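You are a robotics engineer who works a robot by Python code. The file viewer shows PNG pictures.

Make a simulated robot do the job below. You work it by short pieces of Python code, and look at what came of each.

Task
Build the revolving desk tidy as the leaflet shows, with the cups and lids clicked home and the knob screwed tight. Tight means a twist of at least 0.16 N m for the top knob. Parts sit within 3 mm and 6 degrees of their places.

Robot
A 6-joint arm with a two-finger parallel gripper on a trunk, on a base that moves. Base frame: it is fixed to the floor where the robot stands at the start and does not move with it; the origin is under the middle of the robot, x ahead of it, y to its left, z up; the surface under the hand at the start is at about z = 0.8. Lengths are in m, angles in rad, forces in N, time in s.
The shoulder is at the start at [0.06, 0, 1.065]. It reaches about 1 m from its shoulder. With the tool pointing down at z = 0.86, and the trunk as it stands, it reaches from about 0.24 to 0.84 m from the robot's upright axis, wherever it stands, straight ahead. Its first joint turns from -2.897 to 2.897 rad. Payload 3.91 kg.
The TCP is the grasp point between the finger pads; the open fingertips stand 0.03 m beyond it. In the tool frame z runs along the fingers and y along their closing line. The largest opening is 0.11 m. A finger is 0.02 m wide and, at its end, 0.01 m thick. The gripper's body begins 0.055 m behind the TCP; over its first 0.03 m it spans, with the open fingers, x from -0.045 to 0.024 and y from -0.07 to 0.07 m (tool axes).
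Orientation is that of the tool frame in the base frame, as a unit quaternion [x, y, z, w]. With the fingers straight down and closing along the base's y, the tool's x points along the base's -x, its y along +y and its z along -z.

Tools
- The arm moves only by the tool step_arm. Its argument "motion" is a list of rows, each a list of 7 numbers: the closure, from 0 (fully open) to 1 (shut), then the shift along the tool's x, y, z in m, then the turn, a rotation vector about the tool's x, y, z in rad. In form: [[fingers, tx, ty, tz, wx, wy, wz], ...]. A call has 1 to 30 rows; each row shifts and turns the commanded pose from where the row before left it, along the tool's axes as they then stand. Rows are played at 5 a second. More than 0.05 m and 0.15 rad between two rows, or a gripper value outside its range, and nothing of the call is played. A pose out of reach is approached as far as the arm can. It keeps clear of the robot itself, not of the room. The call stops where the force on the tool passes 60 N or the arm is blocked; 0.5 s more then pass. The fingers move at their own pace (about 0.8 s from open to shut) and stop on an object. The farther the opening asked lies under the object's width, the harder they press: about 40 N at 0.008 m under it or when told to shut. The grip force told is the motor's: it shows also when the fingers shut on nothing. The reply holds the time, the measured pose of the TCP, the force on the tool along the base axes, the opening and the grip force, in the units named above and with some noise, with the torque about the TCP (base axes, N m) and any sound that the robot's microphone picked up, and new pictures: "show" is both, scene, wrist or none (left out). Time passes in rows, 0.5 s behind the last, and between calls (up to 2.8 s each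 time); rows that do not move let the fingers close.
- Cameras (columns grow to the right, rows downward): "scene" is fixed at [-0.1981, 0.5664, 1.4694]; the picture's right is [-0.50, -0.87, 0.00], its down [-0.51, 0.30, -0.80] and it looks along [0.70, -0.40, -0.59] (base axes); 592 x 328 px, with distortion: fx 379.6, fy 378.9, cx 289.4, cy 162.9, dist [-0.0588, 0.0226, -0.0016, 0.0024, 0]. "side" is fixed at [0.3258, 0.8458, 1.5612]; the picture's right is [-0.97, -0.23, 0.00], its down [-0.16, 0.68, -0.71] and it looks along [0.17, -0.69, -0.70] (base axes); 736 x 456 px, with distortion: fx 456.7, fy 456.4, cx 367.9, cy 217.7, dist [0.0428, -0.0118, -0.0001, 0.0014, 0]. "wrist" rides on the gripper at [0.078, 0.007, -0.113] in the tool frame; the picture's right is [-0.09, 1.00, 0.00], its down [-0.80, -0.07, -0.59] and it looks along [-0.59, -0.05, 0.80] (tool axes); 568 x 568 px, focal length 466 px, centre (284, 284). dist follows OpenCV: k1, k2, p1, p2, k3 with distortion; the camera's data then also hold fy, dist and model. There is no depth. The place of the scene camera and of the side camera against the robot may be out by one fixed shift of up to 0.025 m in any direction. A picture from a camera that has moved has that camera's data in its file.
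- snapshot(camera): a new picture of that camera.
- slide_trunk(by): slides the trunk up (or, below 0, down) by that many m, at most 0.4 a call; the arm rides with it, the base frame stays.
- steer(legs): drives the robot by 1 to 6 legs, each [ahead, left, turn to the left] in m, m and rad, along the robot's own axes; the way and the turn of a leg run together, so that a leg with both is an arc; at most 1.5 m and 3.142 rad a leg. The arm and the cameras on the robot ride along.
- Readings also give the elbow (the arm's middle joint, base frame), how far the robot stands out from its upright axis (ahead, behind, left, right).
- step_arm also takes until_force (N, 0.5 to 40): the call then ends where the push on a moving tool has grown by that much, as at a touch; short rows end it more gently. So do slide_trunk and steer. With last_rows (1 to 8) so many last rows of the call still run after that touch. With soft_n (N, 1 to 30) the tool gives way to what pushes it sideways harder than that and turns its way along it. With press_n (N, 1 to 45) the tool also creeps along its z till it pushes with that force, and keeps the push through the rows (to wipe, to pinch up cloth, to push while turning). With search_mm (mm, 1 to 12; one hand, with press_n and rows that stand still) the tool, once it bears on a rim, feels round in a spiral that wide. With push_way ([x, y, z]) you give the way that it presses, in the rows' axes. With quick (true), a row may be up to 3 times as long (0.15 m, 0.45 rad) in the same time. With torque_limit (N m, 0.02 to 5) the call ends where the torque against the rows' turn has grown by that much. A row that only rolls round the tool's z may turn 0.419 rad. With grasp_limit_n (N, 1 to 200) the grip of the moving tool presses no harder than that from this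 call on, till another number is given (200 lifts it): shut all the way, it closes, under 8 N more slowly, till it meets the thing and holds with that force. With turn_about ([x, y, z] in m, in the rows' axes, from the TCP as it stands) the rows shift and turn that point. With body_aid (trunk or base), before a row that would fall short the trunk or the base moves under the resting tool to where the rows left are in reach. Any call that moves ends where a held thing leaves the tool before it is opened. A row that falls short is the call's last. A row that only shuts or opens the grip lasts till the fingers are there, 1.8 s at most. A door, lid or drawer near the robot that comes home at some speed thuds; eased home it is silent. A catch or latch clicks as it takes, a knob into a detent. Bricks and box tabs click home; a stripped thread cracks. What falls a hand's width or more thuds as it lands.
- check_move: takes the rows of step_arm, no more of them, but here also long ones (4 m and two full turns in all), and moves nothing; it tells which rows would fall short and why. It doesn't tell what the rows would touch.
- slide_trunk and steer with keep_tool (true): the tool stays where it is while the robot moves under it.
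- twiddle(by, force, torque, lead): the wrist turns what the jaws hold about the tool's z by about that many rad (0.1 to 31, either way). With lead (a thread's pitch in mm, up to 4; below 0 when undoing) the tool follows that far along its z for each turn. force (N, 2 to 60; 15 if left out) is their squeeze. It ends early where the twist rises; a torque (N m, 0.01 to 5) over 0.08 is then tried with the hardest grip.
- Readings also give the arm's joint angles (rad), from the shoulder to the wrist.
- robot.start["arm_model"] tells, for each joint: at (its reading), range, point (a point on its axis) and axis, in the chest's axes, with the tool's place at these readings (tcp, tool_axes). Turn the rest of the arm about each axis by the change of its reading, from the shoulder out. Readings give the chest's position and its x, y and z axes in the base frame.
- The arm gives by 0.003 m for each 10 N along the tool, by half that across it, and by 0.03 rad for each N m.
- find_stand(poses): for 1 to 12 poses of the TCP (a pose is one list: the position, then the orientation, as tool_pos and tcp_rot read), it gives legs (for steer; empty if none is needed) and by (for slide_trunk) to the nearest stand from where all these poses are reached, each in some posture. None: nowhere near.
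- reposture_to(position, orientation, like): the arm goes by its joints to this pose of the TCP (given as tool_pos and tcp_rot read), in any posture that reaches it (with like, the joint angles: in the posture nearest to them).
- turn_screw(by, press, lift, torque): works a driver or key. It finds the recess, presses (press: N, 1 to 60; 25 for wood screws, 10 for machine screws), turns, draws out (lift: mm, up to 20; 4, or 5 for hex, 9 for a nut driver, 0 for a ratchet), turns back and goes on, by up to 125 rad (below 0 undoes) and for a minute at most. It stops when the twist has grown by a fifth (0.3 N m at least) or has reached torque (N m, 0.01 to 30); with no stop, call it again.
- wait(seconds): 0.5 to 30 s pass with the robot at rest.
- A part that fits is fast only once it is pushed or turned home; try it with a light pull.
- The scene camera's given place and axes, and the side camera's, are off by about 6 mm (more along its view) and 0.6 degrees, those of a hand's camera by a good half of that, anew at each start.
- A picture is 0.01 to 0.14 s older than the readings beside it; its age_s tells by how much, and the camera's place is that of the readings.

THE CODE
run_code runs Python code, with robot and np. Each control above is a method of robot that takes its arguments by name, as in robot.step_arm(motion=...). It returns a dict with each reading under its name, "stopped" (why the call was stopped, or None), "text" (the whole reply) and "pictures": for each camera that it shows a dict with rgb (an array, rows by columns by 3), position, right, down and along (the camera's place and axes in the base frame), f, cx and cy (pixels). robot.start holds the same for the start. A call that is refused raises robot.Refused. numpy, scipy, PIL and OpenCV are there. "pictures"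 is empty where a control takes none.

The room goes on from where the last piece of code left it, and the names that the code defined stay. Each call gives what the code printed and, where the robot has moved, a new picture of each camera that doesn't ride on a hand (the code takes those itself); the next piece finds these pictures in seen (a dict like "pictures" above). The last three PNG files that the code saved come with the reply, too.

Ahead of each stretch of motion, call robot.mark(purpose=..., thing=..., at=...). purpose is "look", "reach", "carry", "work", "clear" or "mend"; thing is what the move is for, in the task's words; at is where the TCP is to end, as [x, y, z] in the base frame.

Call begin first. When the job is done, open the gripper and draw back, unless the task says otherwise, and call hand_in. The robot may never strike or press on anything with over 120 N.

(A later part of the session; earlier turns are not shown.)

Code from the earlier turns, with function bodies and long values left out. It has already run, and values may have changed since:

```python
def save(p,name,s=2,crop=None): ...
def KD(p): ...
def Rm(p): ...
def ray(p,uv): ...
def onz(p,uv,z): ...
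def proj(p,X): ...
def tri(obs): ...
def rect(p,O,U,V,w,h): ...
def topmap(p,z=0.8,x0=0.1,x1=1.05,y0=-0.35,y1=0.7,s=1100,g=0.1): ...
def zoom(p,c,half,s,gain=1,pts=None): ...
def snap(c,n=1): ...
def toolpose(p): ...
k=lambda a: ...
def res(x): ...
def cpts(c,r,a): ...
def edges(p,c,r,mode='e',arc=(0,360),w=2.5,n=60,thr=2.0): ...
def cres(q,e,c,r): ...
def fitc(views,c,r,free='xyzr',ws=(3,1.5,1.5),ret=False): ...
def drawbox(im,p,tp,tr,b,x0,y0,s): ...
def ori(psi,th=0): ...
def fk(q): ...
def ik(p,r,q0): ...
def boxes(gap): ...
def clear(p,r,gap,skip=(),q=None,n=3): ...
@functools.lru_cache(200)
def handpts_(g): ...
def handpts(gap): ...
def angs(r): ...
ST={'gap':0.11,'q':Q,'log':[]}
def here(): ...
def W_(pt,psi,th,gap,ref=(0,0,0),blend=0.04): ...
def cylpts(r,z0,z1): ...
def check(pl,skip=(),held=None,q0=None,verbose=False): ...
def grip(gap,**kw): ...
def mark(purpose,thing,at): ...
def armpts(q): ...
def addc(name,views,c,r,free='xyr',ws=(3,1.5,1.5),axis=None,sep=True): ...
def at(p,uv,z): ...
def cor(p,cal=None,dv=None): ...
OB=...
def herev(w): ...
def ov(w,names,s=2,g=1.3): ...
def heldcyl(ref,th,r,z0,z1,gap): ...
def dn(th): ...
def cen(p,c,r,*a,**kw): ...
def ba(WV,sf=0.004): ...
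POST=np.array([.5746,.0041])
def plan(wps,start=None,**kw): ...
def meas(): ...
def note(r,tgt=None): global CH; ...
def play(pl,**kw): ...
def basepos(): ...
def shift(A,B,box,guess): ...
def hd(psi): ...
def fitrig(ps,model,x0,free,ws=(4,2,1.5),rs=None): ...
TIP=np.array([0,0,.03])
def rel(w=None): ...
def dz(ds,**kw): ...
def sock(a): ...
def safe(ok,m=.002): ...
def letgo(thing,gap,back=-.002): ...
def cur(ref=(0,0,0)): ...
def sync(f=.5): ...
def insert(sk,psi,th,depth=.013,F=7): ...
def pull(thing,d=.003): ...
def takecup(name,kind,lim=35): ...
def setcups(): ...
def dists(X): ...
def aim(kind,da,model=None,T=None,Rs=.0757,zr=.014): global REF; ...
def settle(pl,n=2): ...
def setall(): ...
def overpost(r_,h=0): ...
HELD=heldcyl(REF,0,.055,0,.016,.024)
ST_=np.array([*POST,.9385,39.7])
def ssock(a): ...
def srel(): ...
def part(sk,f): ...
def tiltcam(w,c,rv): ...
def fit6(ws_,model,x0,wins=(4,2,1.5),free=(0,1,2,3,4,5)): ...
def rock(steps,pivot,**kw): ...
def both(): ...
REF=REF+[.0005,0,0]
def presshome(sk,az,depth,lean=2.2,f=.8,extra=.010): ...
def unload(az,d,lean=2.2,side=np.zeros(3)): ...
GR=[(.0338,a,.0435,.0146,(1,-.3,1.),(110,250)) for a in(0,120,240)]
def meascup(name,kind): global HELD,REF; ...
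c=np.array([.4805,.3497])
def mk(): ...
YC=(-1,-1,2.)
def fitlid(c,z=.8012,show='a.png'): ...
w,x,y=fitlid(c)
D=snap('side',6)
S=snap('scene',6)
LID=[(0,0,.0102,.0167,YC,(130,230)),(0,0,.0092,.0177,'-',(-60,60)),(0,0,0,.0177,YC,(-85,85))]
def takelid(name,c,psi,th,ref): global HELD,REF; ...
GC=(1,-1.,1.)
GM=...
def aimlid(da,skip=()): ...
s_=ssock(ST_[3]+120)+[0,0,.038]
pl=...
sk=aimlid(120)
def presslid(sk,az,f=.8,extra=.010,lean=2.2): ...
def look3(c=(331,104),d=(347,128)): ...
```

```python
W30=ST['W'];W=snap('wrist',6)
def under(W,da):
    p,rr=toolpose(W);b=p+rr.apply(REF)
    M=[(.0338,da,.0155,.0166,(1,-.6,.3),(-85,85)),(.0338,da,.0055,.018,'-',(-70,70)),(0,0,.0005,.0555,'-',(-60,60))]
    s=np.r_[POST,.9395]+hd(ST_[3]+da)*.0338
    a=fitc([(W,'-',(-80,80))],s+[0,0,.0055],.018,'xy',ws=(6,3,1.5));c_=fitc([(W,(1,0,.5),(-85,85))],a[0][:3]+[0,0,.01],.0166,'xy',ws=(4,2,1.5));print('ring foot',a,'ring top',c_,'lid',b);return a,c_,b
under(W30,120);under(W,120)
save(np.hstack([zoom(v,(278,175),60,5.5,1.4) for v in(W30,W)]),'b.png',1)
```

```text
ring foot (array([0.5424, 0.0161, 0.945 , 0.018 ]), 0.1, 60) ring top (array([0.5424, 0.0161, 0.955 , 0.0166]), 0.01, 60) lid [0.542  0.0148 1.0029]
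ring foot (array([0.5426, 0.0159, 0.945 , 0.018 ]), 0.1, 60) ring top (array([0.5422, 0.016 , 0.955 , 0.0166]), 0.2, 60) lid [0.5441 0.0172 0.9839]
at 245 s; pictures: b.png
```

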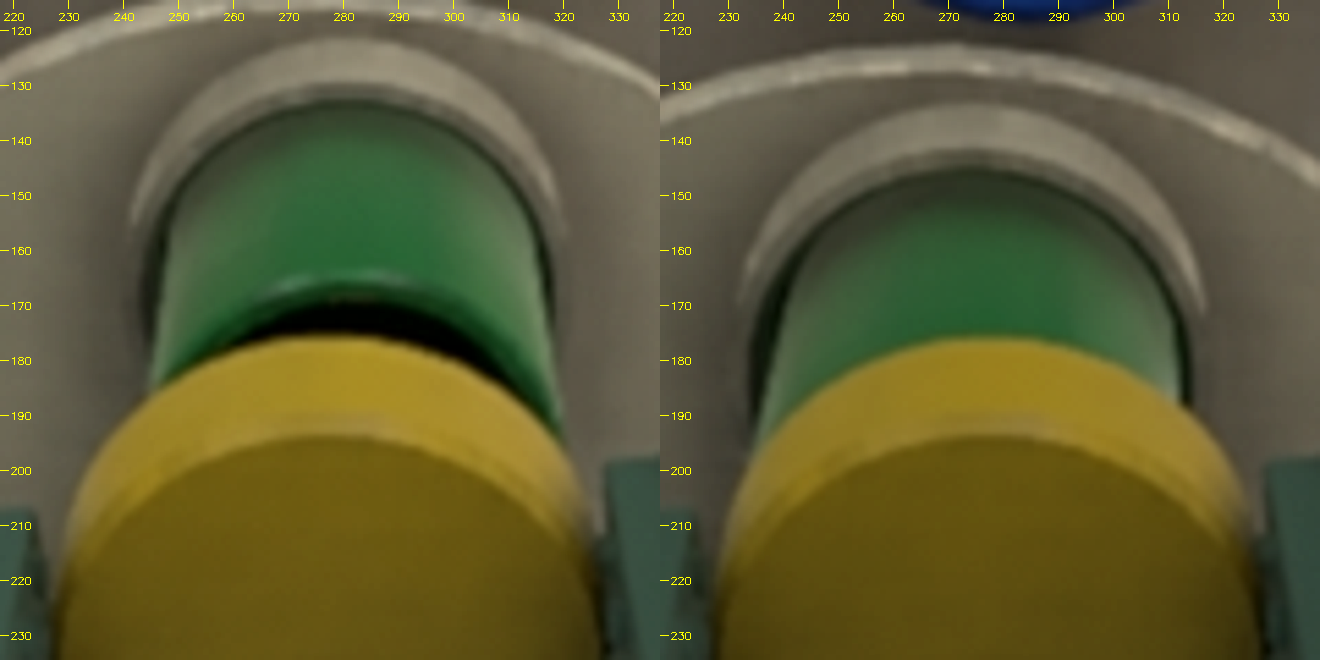

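```python
mark('mend','yellow lid',ST['PC']+[-.0014,-.0012,-.007])
dz([[-.0005,-.0004,.002],[-.0009,-.0008,0],0])
a,c_,b=under(snap('wrist',5),120);off=((a[0][:3]+c_[0][:3])/2-b)[:2];print(off*1e3)
if np.linalg.norm(off)<.0009:
    ST['PC']=here()[0];r=presslid(np.r_[b[:2]+off,.984],160.4,f=.5)
w=look3()
```

```text
t 245.7 stop None | pos [0.5415 0.0161 1.0171] cam-cmd [ 1.   2.3 -0.1] read-cmd [-0.1  0.9 -2.4] ang [-9.78  0.24  0.12] F [-0.6, 0.4, 0.1] M [-0.03, -0.01, -0.01] gap 0.0341 grip 40.2 {}
ring foot (array([0.5427, 0.0154, 0.945 , 0.018 ]), 0.1, 60) ring top (array([0.5427, 0.0154, 0.955 , 0.0166]), 0.1, 60) lid [0.5422 0.0171 0.9851]
[ 0.4712 -1.6883]
at 246 s; pictures: scene, side, b.png
```

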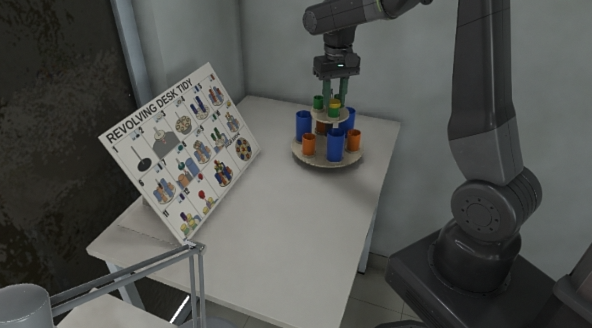

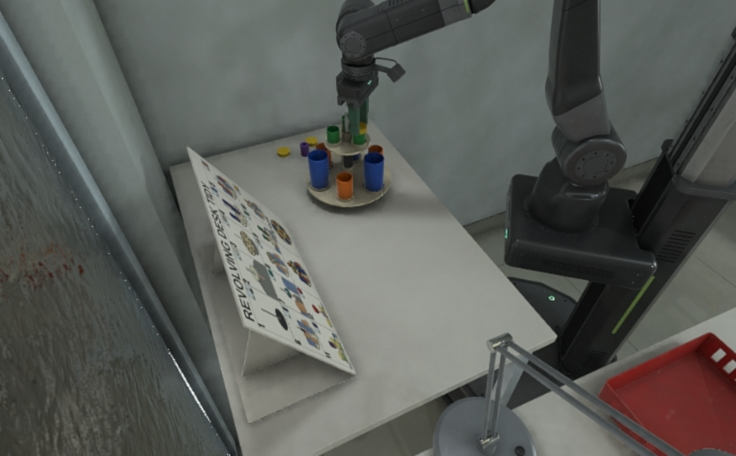

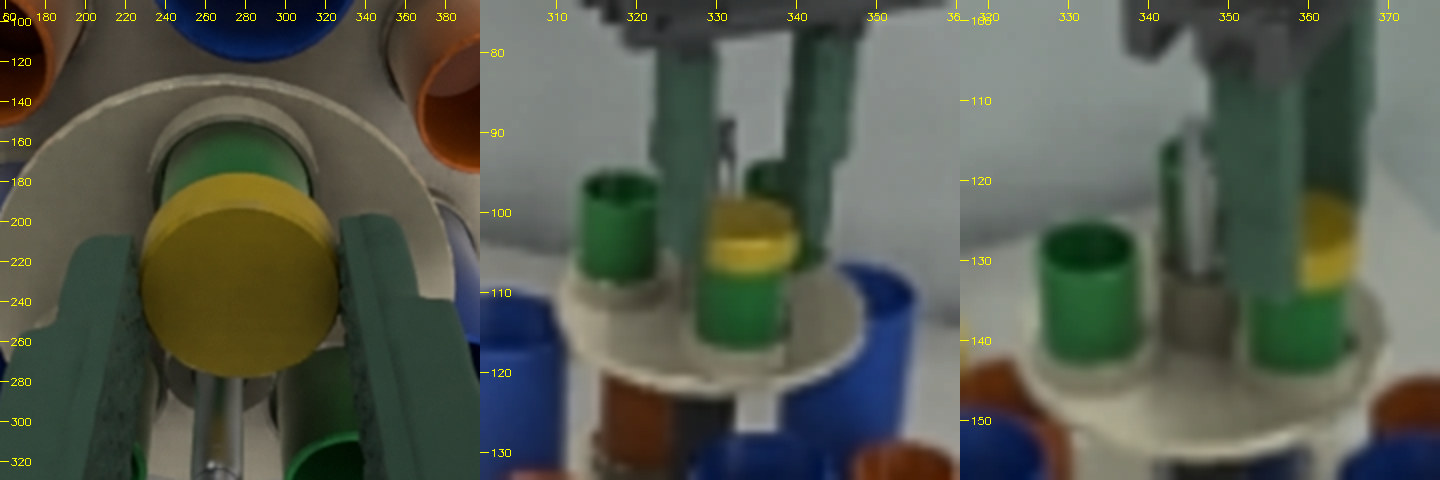

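```python
dz([[.0001,-.0017,.0003],0])
a,c_,b=under(snap('wrist',5),120);off=((a[0][:3]+c_[0][:3])/2-b)[:2];print(off*1e3)
if np.linalg.norm(off)<.001:
    ST['PC']=here()[0];r=presslid(np.r_[b[:2]+off,.984],160.4,f=.5)
w=look3()
```

```text
t 246.3 stop None | pos [0.5408 0.0146 1.0178] cam-cmd [-0.7  1.9  0.1] read-cmd [-0.1  1.6 -1.8] ang [-9.88  0.08  0.1 ] F [0.8, 0.2, -0.5] M [0.0, -0.01, 0.0] gap 0.0341 grip 40.1 {}
ring foot (array([0.5417, 0.0162, 0.945 , 0.018 ]), 0.09, 60) ring top (array([0.5417, 0.0162, 0.955 , 0.0166]), 0.1, 60) lid [0.5405 0.015  0.9857]
[1.2197 1.206 ]
at 246 s; pictures: scene, side, b.png
```

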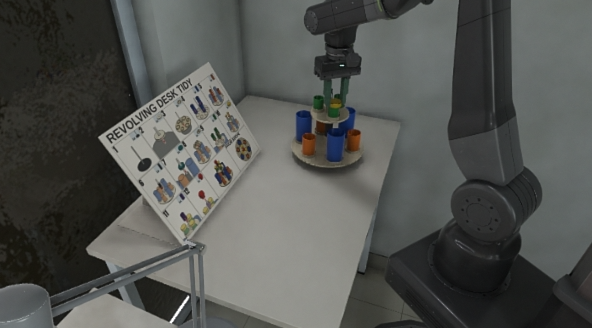

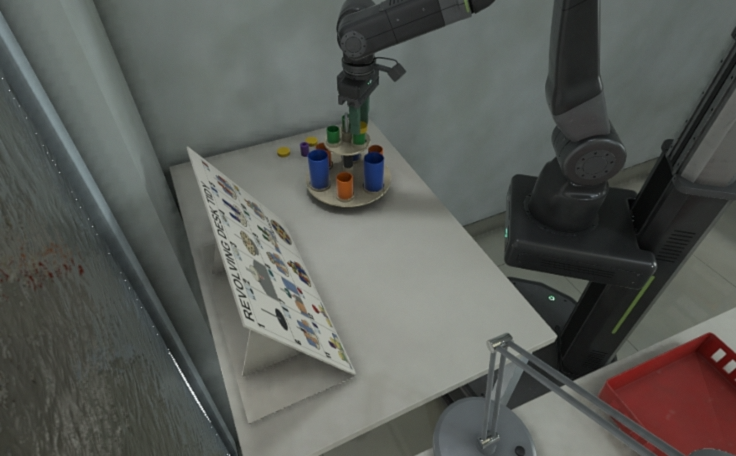

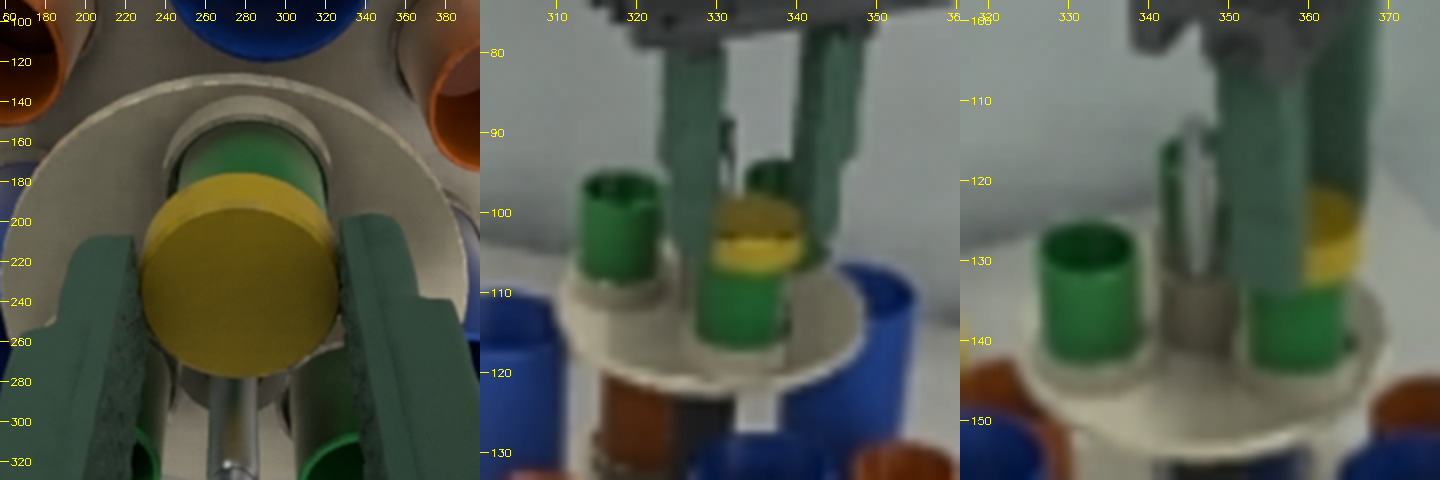

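```python
def presslid(sk,az,f=.8,extra=.010,lean=2.2,dwell=2):
    b=cur(REF);d=(sk-b)*f;d[2]=0;ax=hd(az+90);Z=[0,0,0]
    h=max(b[2]-sk[2]-.003,0);n=max(1,int(np.ceil(h/.004)));down=b[2]-h-(sk[2]-.008)
    r=rock([(d*(i==0)+[0,0,-h/n],Z) for i in range(n)]+[(0,Z)]*dwell+[(-down/4,Z)]*4,REF,until_force=6);z=(here()[0]+ST['RC'].apply(REF));print('lid foot',z,'under rim',sk[2]-z[2]);ST['lean']=0;ST['load']=0
    if r.get('heard') or sk[2]-z[2]<.003:return r
    mark('work','yellow lid',ST['PC']-[0,0,.002])
    r=rock([(-extra/4,ax*lean/3*(i<3)) for i in range(4)],REF+[0,0,.025]);z=(here()[0]+ST['RC'].apply(REF));print('lid foot',z,'under rim',sk[2]-z[2]);ST['lean']=lean;ST['load']=extra;return r
ST['PC']=here()[0];r=presslid(np.r_[cur(REF)[:2]+[.0006,.0011],.984],160.4,f=1,dwell=3)
w=look3();under(w,120)
```

```text
t 248.3 stop stopped in row 7: the force on the tool changed by as much as was asked; the commanded pose now lies on the row's line, as far along as the tool got | pos [0.5414 0.0158 1.016 ] cam-cmd [ 0.9 -0.8  0.6] read-cmd [-0.2  0.7 -1.4] ang [-9.84  0.24  0.11] F [0.6, 0.6, 1.3] M [0.02, -0.03, -0.01] gap 0.0341 grip 40.3 {}
lid foot [0.5419 0.0153 0.9838] under rim 0.00017814783715353055
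ring foot (array([0.542 , 0.0153, 0.945 , 0.018 ]), 0.1, 60) ring top (array([0.5418, 0.0154, 0.955 , 0.0166]), 0.15, 60) lid [0.5421 0.0153 0.9838]
at 248 s; pictures: scene, side, b.png
```

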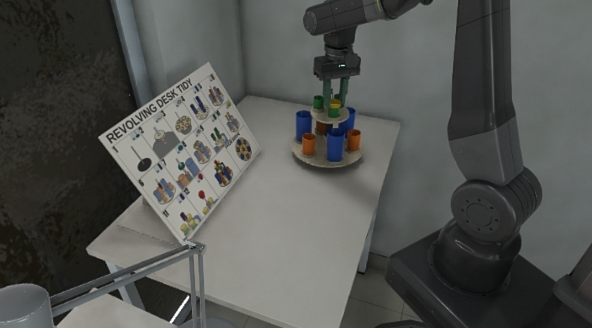

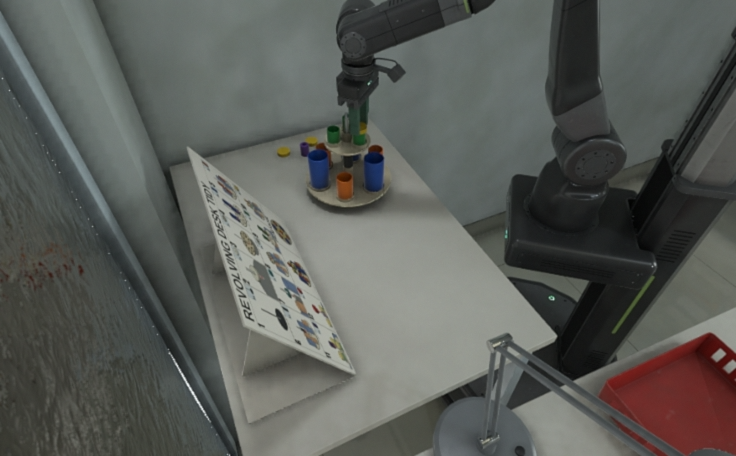

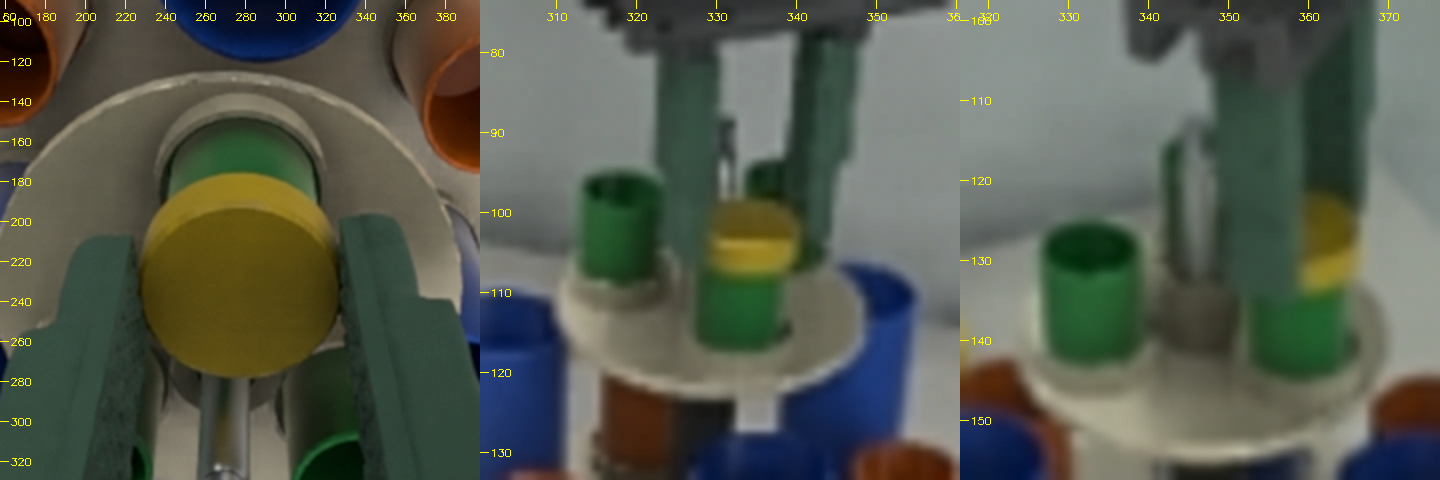

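```python
def push(az,extra=.012,lean=2.2,n=4):
    ax=hd(az+90);mark('work','yellow lid',ST['PC']-[0,0,.006])
    r=rock([(-extra/n,ax*lean/3*(i<3)) for i in range(n)],REF+[0,0,.025]);print('lid foot',meas()+ST['RC'].apply(REF));return r
r=push(160.4,.013,n=5);w=look3()
```

```text
t 249.4 stop None | pos [0.5401 0.0165 1.0069] cam-cmd [0.7 0.5 4.6] read-cmd [ 1.6 -0.7  2.5] ang [-10.27   2.55  -0.17] F [-0.5, -1.3, 11.4] M [-0.04, 0.04, -0.02] gap 0.0341 grip 40.4 {'heard': 'snap'}
lid foot [0.5412 0.0161 0.9742]
at 249 s; pictures: scene, side, b.png
```

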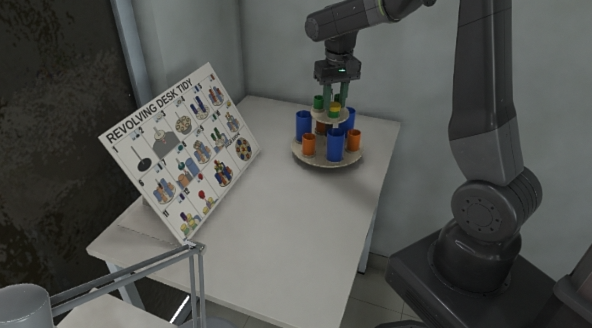

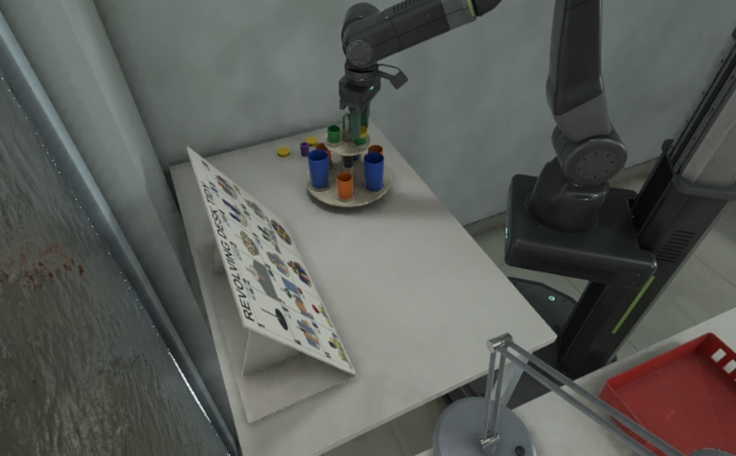

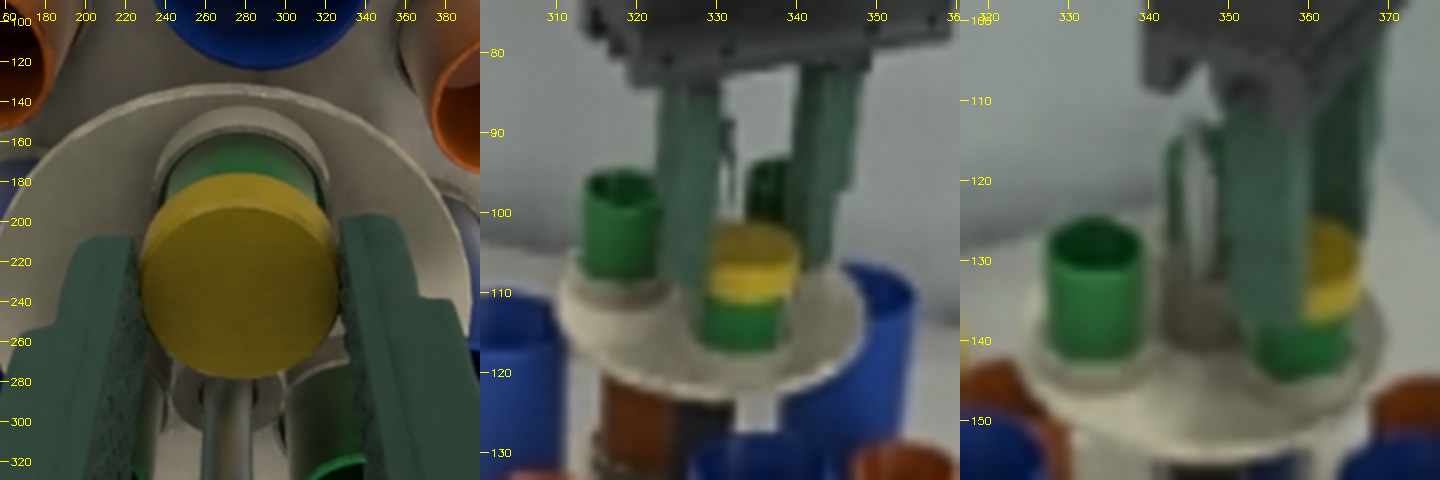

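```python
def unpush(az,d=.005,lean=2.2):
    ax=hd(az+90);return rock([(d/2,-ax*lean/2)]*2,REF+[0,0,.025])
mark('clear','yellow lid',ST['PC']+[0,0,.005]);unpush(160.4);OB['green1']=[*cur(REF)[:2],.0177,.9445,.987]
c=np.array([.7872,-.0852])
def mk():
    t0=cur(TIP)
    return settle(plan([W_(t0+[0,0,.064],-10,0,.046,TIP,blend=.022),W_([.68,-.05,1.02],0,0,.05,TIP,blend=.06),W_([*c,.885],5,0,.05,TIP,blend=.04),W_([*c,.817],5,0,.05,TIP)]),1)
ST['gap']=.046;safe(check(mk(),skip=('table',)),.003)
grip(.046);sync(.5);pl=mk();mark('reach','yellow lid',W_([*c,.803],5,0,0,TIP));play(pl)
w,x,y=fitlid(c)
D=snap('side',6);S=snap('scene',6);t=fitrig([D,S],[GR[0],GR[2],(.0338,120,.0455,.0172,YC,(110,250))],ST_,'xyza',ws=(2,1.2));print('small tray',t)
takelid('lid2',(x[:2]+y[:2])/2,5,0,TIP)
s_=ssock(ST_[3])+[0,0,.038]
pl=settle(plan([W_(cur(REF)+[-.006,.002,.07],6,0,.02,REF,blend=.03),W_(s_+[.045,-.025,.048],15,0,.02,REF,blend=.05),W_(s_+[0,0,.044],16,0,.02,REF,blend=.014),W_(s_+[0,0,.018],16,0,.02,REF)]),4)
safe(check(pl,held=HELD,skip=('table',)),.004);mark('carry','yellow lid',W_(s_-[0,0,.007],16,0,0,REF));play(pl)
sk=aimlid(0,skip=(120,))
```

```text
t 250.2 stop None | pos [0.5419 0.0148 1.0081] cam-cmd [ 0.9 -1.1  0.6] read-cmd [ 0.9 -1.1 -1.2] ang [-9.88  0.39  0.12] F [-0.5, 0.2, 0.5] M [-0.02, 0.02, -0.02] gap 0.0341 grip 40.1 {}
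rows 15 ikerr 0.0000 maxdq 0.11 min|q6| 1.19 qend [ 0.03  1.25  0.    0.57 -0.    1.32 -0.11]
   [(0.0069, 'green1', 'fR', 0), (0.0094, 'lid2', 'fR', 13), (0.0231, 'post', 'fR', 3), (0.0236, 'green3', 'fL', 0), (0.0247, 'wall', 'rail', 11), (0.0298, 'shub', 'fL', 0)]
t 251.0 stop None | pos [0.5417 0.0145 1.0077] cam-cmd [ 0.6 -1.6 -0.3] read-cmd [ 0.7 -1.1 -1. ] ang [-10.22   0.32   0.11] F [-0.2, 0.2, -0.8] M [0.0, 0.01, -0.02] gap 0.0462 grip 0.0 {'mean force': [0.14, 0.05, 0.55]}
t 254.1 stop None | pos [ 0.7853 -0.0872  0.8464] cam-cmd [-1.4 -1.7 -0.4] read-cmd [-2.4 -1.9 -1.6] ang [4.91 0.43 0.06] F [0.0, -0.4, 0.2] M [-0.02, -0.02, 0.01] gap 0.049 grip 0.0 {}
lid (array([ 0.7871, -0.0862,  0.8012,  0.    ,  0.    ]), 0.21, 167) (array([ 0.7868, -0.0861,  0.8019,  0.    ,  0.    ]), 0.19, 168)
small tray (array([ 0.5761,  0.0038,  0.9377, 42.0415,  0.    ]), 0.21, 348)
t 255.3 stop None | pos [ 0.7896 -0.0849  0.8338] cam-cmd [2.6 1.  1.6] read-cmd [ 2.8  1.8 -1.1] ang [4.82 0.36 0.03] F [0.0, -1.2, -0.5] M [0.0, 0.0, -0.01] gap 0.049 grip 0.1 {}
t 256.1 stop None | pos [ 0.7893 -0.0849  0.8341] cam-cmd [2.3 0.9 1.8] read-cmd [ 2.5  1.8 -0.9] ang [4.82 0.31 0.04] F [-0.1, -0.4, 0.1] M [-0.04, 0.01, 0.02] gap 0.0339 grip 39.9 {'mean force': [-0.14, -0.08, 0.14]}
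lid (array([ 0.787 , -0.0855,  0.8012,  0.    ,  0.    ]), 0.39, 172) (array([ 0.7863, -0.0854,  0.8029,  0.    ,  0.    ]), 0.19, 167)
REF [0.0027 0.     0.0329]
rows 16 ikerr 0.0000 maxdq 0.10 min|q6| 1.29 qend [-0.17  0.61  0.    1.24 -0.    1.29 -0.11]
   [(0.0111, 'post', 'held', 10), (0.0165, 'green2', 'held', 11), (0.0193, 'post', 'fL', 10), (0.0195, 'green2', 'fR', 11), (0.0249, 'wall', 'rail', 0), (0.0273, 'green3', 'fL', 11)]
t 259.4 stop None | pos [0.6051 0.0276 1.0341] cam-cmd [2.3 0.3 0.9] read-cmd [ 2.   1.6 -0.3] ang [15.78  0.23 -0.04] F [-0.5, -0.2, 0.1] M [0.0, -0.02, -0.01] gap 0.0339 grip 40.4 {'mean force': [-0.08, 0.14, 0.17]}
tray (array([ 0.5746,  0.003 ,  0.9406, 40.1512,  0.    ]), 0.4, 373) 
rim by tray [0.6004 0.0248 0.9841] rim itself (array([0.6005, 0.0248, 0.9841, 0.013 ]), 0.09, 54) lid [0.6027 0.0264 1.0014] off mm [ -2.2  -1.6 -17.3] | chain [  0.2  -1.3 -16.4]
at 259 s; pictures: scene, side, a.png, c.png, b.png
```

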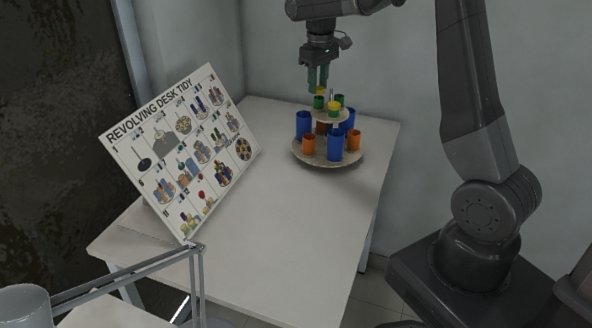

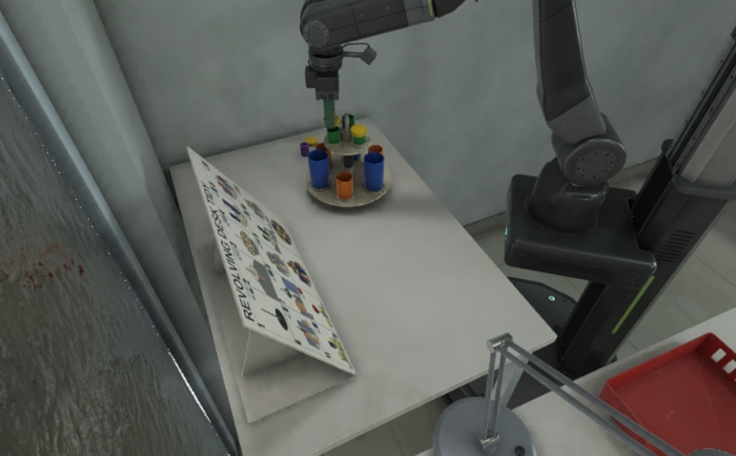

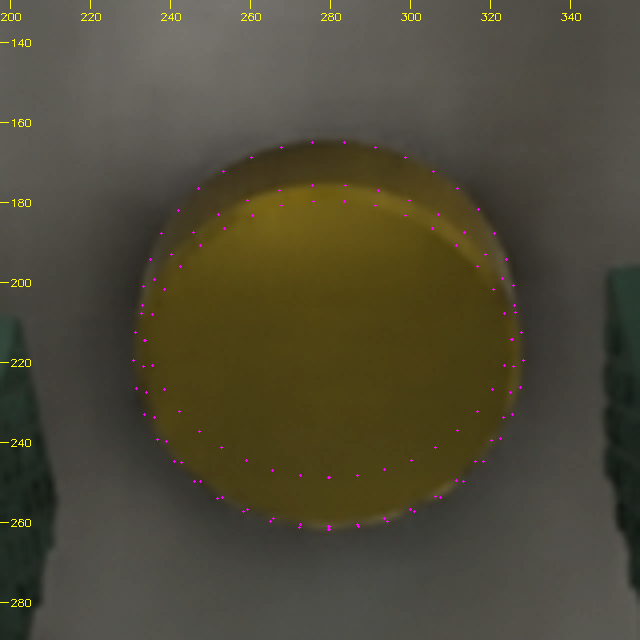

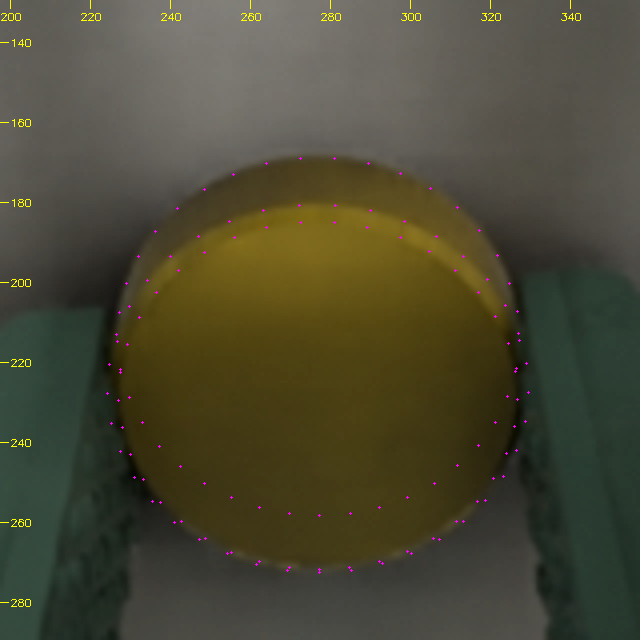

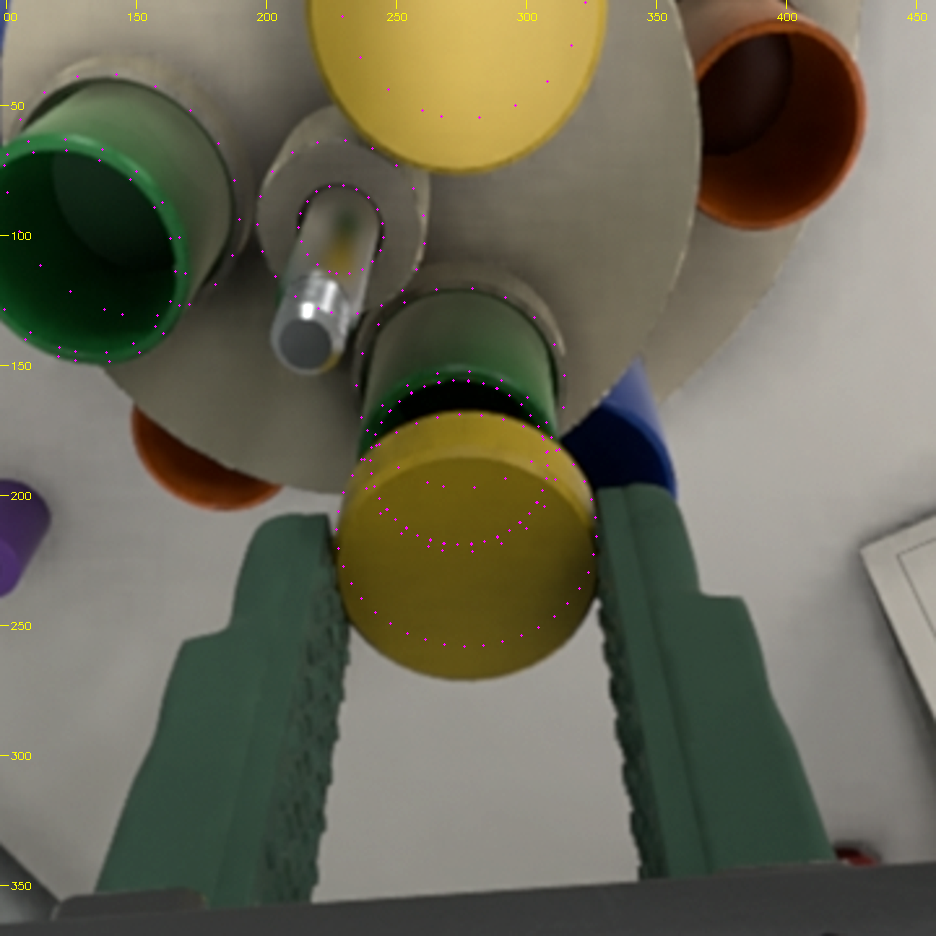

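```python
def setlid(sk,d,az):
    b=cur(REF);Z=[0,0,0];h=max(b[2]-sk[2]-.003,0);n=max(1,int(np.ceil(h/.004)))
    return rock([(np.r_[d,0]*(i==0)+[0,0,-h/n],Z) for i in range(n)]+[(-.0012,Z)]*3,REF,until_force=6)
def offset(da,skip):
    W=snap('wrist',5);p,rr=here();b=p+rr.apply(REF)
    model=[m for m in GM if not((m[1]%360) in skip and m[2]>.03)]+[(0,0,.0295,.0118,'e',(-80,80)),(0,0,.0295,.006,'+',(-100,100)),(.0338,da,.0055,.018,'e',(-70,70))]
    x=fitrig([W],model,ST_+[0,0,.0015,0],'xya',ws=(8,4,2));x=fitrig([W],model,x[0],'xyza',ws=(2,1.5));t=x[0][:3]+hd(x[0][3]+da)*.0338+[0,0,.0435]
    print('tray',x,'rim',t,'lid',b,'off mm',np.round((t-b)*1e3,1));save(zoom(W,(278,190),150,2.4,1.4,proj(cor(W),fitrig.pts[::2])),'a.png',1);return t-b
setlid(sk,[-.0014,-.0012],40.2);o=offset(0,(0,120))
if np.linalg.norm(o[:2])<.0012:r=push(40.2,.014,n=5)
w=look3()
```

```text
t 261.1 stop None | pos [0.6033 0.0267 1.0162] cam-cmd [-0.2  0.4 -0.1] read-cmd [-0.8  1.5 -1.2] ang [15.72  0.37 -0.05] F [0.7, 0.7, 0.6] M [-0.03, 0.01, 0.03] gap 0.0339 grip 40.8 {}
tray (array([ 0.5742,  0.004 ,  0.94  , 40.7476,  0.    ]), 0.29, 328) rim [0.5998 0.026  0.9835] lid [0.6012 0.0256 0.9834] off mm [-1.4  0.5  0.2]
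at 261 s; pictures: scene, side, a.png, b.png
```

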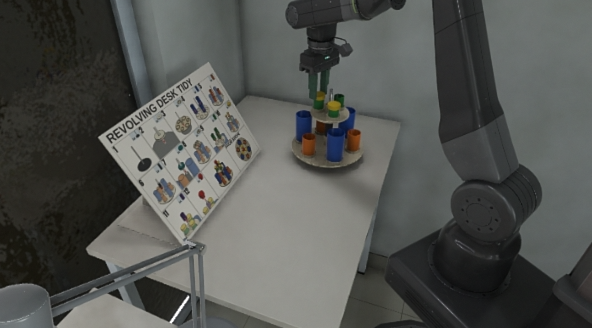

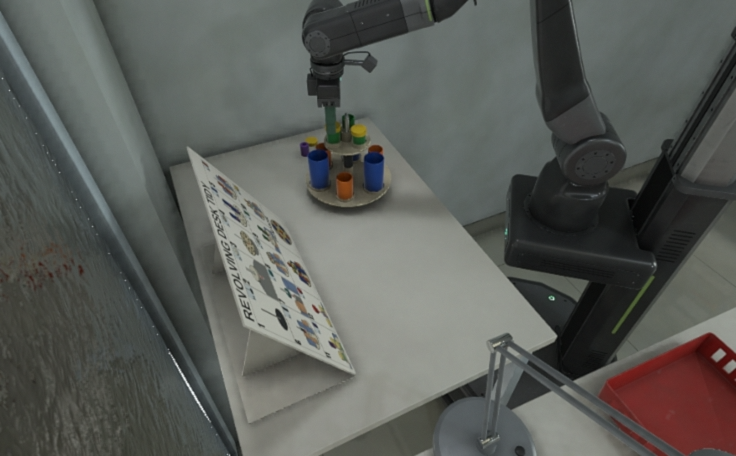

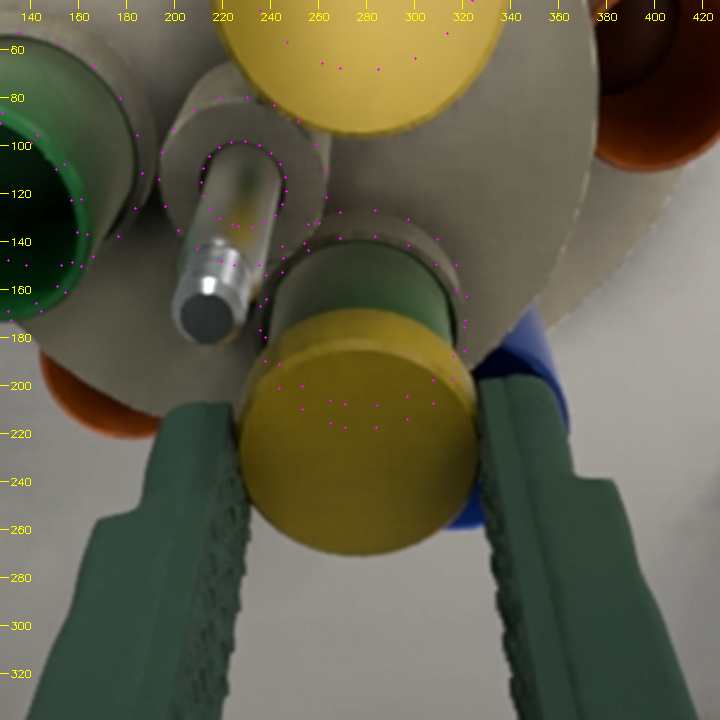

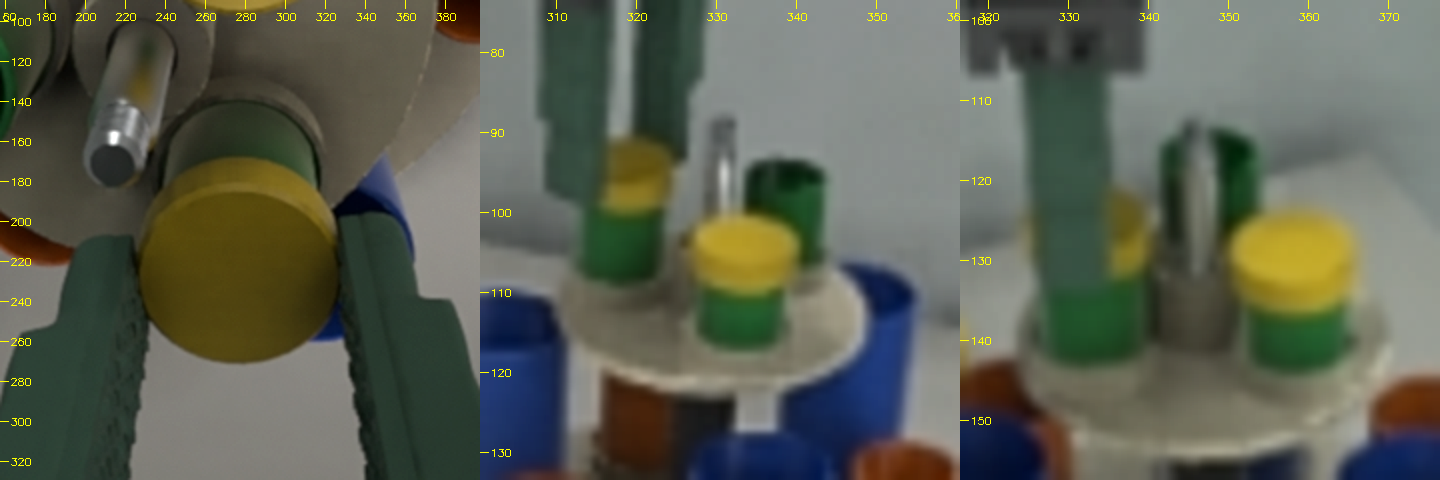

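```python
d=offset(0,(0,120))
```

```text
tray (array([ 0.5742,  0.004 ,  0.94  , 40.7179,  0.    ]), 0.29, 333) rim [0.5998 0.026  0.9835] lid [0.6012 0.0256 0.9834] off mm [-1.4  0.4  0.1]
at 261 s; pictures: a.png
```

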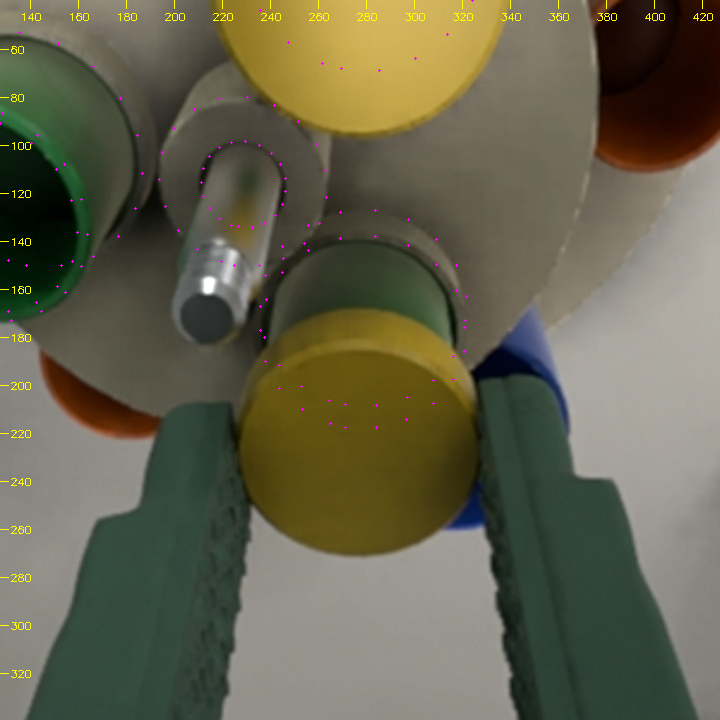

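```python
print(ST['last']['ft_force'])
mark('carry','yellow lid',ST['PC']+[-.0008,.0003,0])
r=dz([[-.0008,.0003,0]])
d=offset(0,(0,120))
```

```text
[0.7, 0.7, 0.6]
t 261.5 stop None | pos [0.6026 0.0256 1.0157] cam-cmd [-0.1 -0.6 -0.6] read-cmd [-0.7 -0.4 -1.6] ang [15.76  0.21  0.07] F [0.2, 0.6, 0.1] M [-0.02, 0.01, 0.02] gap 0.0339 grip 39.5 {}
tray (array([ 0.574 ,  0.0031,  0.9397, 40.4574,  0.    ]), 0.4, 348) rim [0.5997 0.025  0.9832] lid [0.6004 0.0249 0.9829] off mm [-0.7  0.   0.3]
at 262 s; pictures: scene, side, a.png
```

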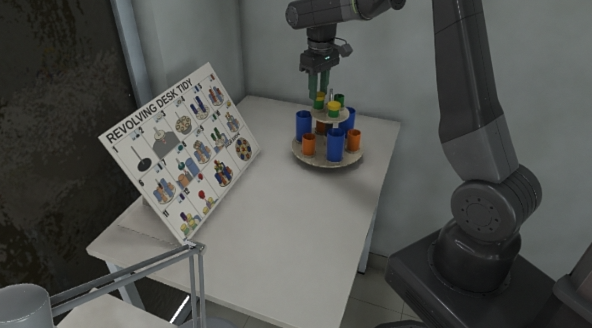

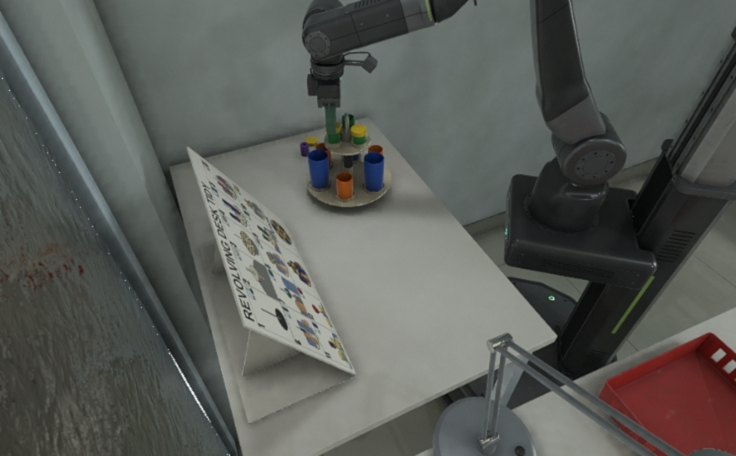

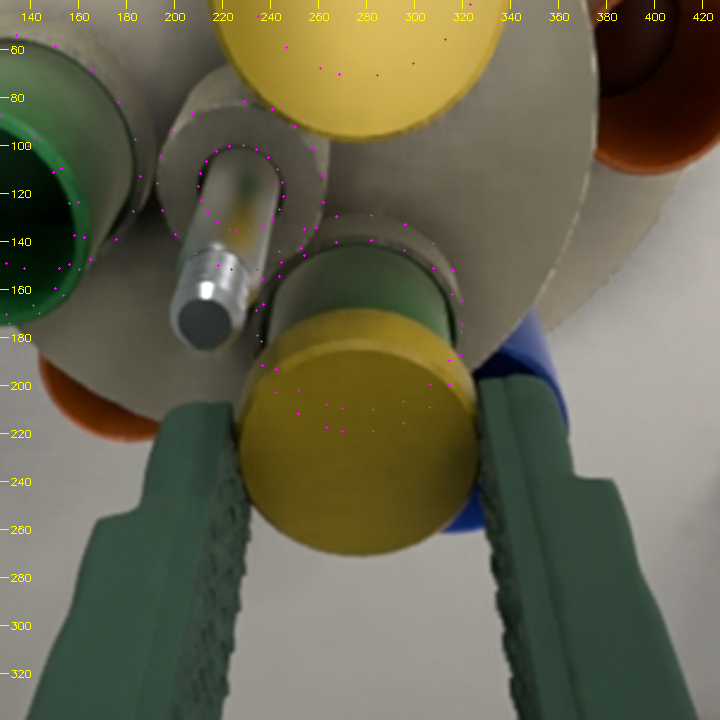

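```python
r=push(40.4,.014,n=5)
d=offset(0,(0,120))
```

```text
t 262.7 stop None | pos [0.6036 0.029  1.0079] cam-cmd [-0.7  0.6  6.3] read-cmd [-1.5  2.3  4. ] ang [15.78 -1.44 -1.1 ] F [-0.3, -0.5, 13.6] M [-0.13, 0.16, -0.01] gap 0.0339 grip 39.7 {'heard': 'snap'}
lid foot [0.6    0.0274 0.975 ]
tray (array([ 0.5745,  0.0043,  0.94  , 42.8485,  0.    ]), 0.4, 291) rim [0.5993 0.0273 0.9835] lid [0.6007 0.0267 0.9758] off mm [-1.5  0.6  7.7]
at 263 s; pictures: scene, side, a.png
```

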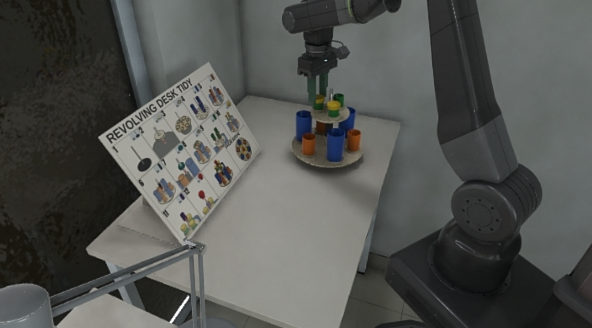

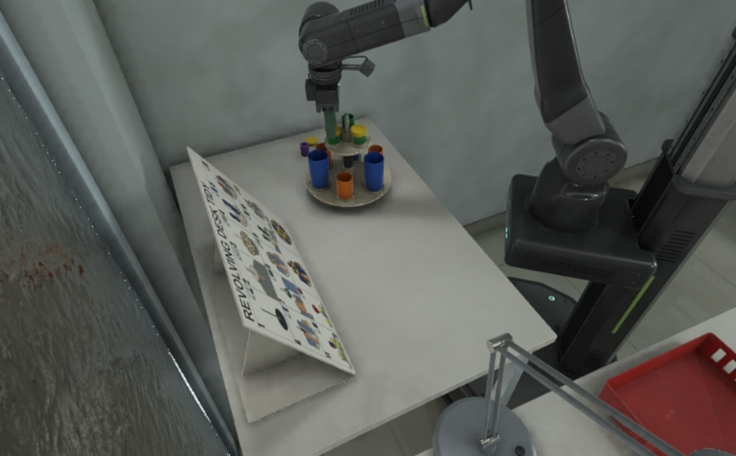

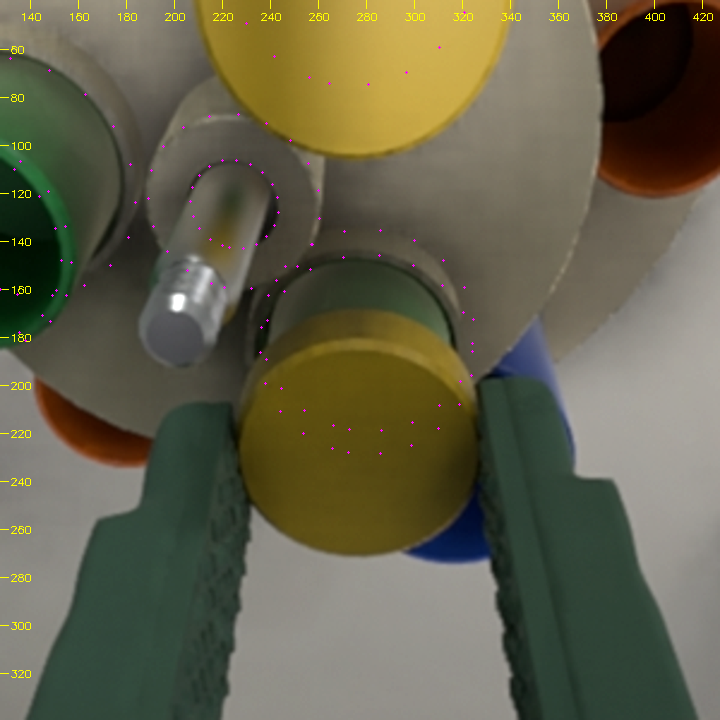

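```python
mark('clear','yellow lid',ST['PC']+[0,0,.07])
r=unpush(40.4)
grip(.046);sync(.5)
W=snap('wrist',5)
model=[m for m in GM if not((m[1]%360) in (0,120) and m[2]>.03)]+[(0,0,.0295,.0118,'e',(-80,80)),(0,0,.0295,.006,'+',(-100,100))]
x=fitrig([W],model,ST_+[0,0,.001,1],'xya',ws=(8,4,2));x=fitrig([W],model,x[0],'xyza',ws=(2,1.5));print(x,ST_)
save(zoom(W,(278,190),180,2.4,1.4,proj(cor(W),fitrig.pts[::2])),'a.png',1)
print({k:np.round(v,4).tolist() for k,v in OB.items()})
print(GM)
```

```text
t 263.5 stop None | pos [0.601  0.0273 1.0091] cam-cmd [-1.8  0.7  3. ] read-cmd [-2.1  1.8 -0.5] ang [15.71  0.25 -0.22] F [0.0, -0.1, 4.5] M [-0.05, 0.09, 0.01] gap 0.0339 grip 40.2 {}
t 264.9 stop None | pos [0.6014 0.0272 1.0092] cam-cmd [-1.5  0.6  3.1] read-cmd [-1.8  1.7 -0.4] ang [15.67  0.21 -0.07] F [-0.1, 0.1, -0.6] M [-0.01, 0.01, 0.0] gap 0.0459 grip 0.1 {'mean force': [0.32, -0.04, 0.78]}
(array([ 0.5725,  0.0031,  0.9422, 41.6994,  0.    ]), 0.33, 317) [ 0.5746  0.0041  0.9385 40.5   ]
{'base': [0.5746, 0.0041, 0.075, 0.8012, 0.811], 'post': [0.5746, 0.0041, 0.005, 0.8012, 1.0155], 'lamp': [0.22, 0.518, 0.03, 0.7, 1.035], 'white': [0.5746, 0.0041, 0.028, 0.818, 0.826], 'tray': [0.5746, 0.0041, 0.108, 0.827, 0.841], 'hub': [0.5746, 0.0041, 0.012, 0.827, 0.867], 'purple': [0.7266, -0.0957, 0.012, 0.8012, 0.835], 'blue1': [0.6328, 0.0526, 0.024, 0.833, 0.921], 'blue2': [0.5036, 0.0302, 0.024, 0.833, 0.921], 'knob': [0.8285, 0.22, 0.0168, 0.8012, 0.8305], 'lid3': [0.7295, -0.152, 0.0175, 0.8012, 0.8112], 'blue3': [0.5875, -0.0705, 0.024, 0.833, 0.921], 'or3': [0.6456, -0.022, 0.019, 0.833, 0.892], 'or2': [0.5617, 0.0787, 0.019, 0.833, 0.892], 'or1': [0.5164, -0.0444, 0.019, 0.833, 0.892], 'dark': [0.5746, 0.0041, 0.012, 0.868, 0.9295], 'teal': [0.5746, 0.0041, 0.018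, 0.93, 0.938], 'stray': [0.5746, 0.0041, 0.055, 0.9385, 0.954], 'shub': [0.5746, 0.0041, 0.012, 0.9385, 0.968], 'green3': [0.5805, -0.0292, 0.015, 0.9445, 0.984], 'green2': [0.6001, 0.0268, 0.015, 0.9445, 0.984], 'green1': [0.541, 0.0161, 0.0177, 0.9445, 0.987]}
[(0.0338, 0, 0.0435, 0.0143, (1, -1.0, 1.0), (100, 260)), (0.0338, 120, 0.0435, 0.0143, (1, -1.0, 1.0), (100, 260)), (0.0338, 240, 0.0435, 0.0143, (1, -1.0, 1.0), (100, 260)), (0.0338, 0, 0.0435, 0.013, (0, 1, 0), (-80, 80)), (0.0338, 120, 0.0435, 0.013, (0, 1, 0), (-80, 80)), (0.0338, 240, 0.0435, 0.013, (0, 1, 0), (-80, 80)), (0.0338, 0, 0.0155, 0.0172, 'r', (-90, 90)), (0.0338, 120, 0.0155, 0.0172, 'r', (-90, 90)), (0.0338, 240, 0.0155, 0.0172, 'r', (-90, 90))]
at 265 s; pictures: scene, side, a.png
```

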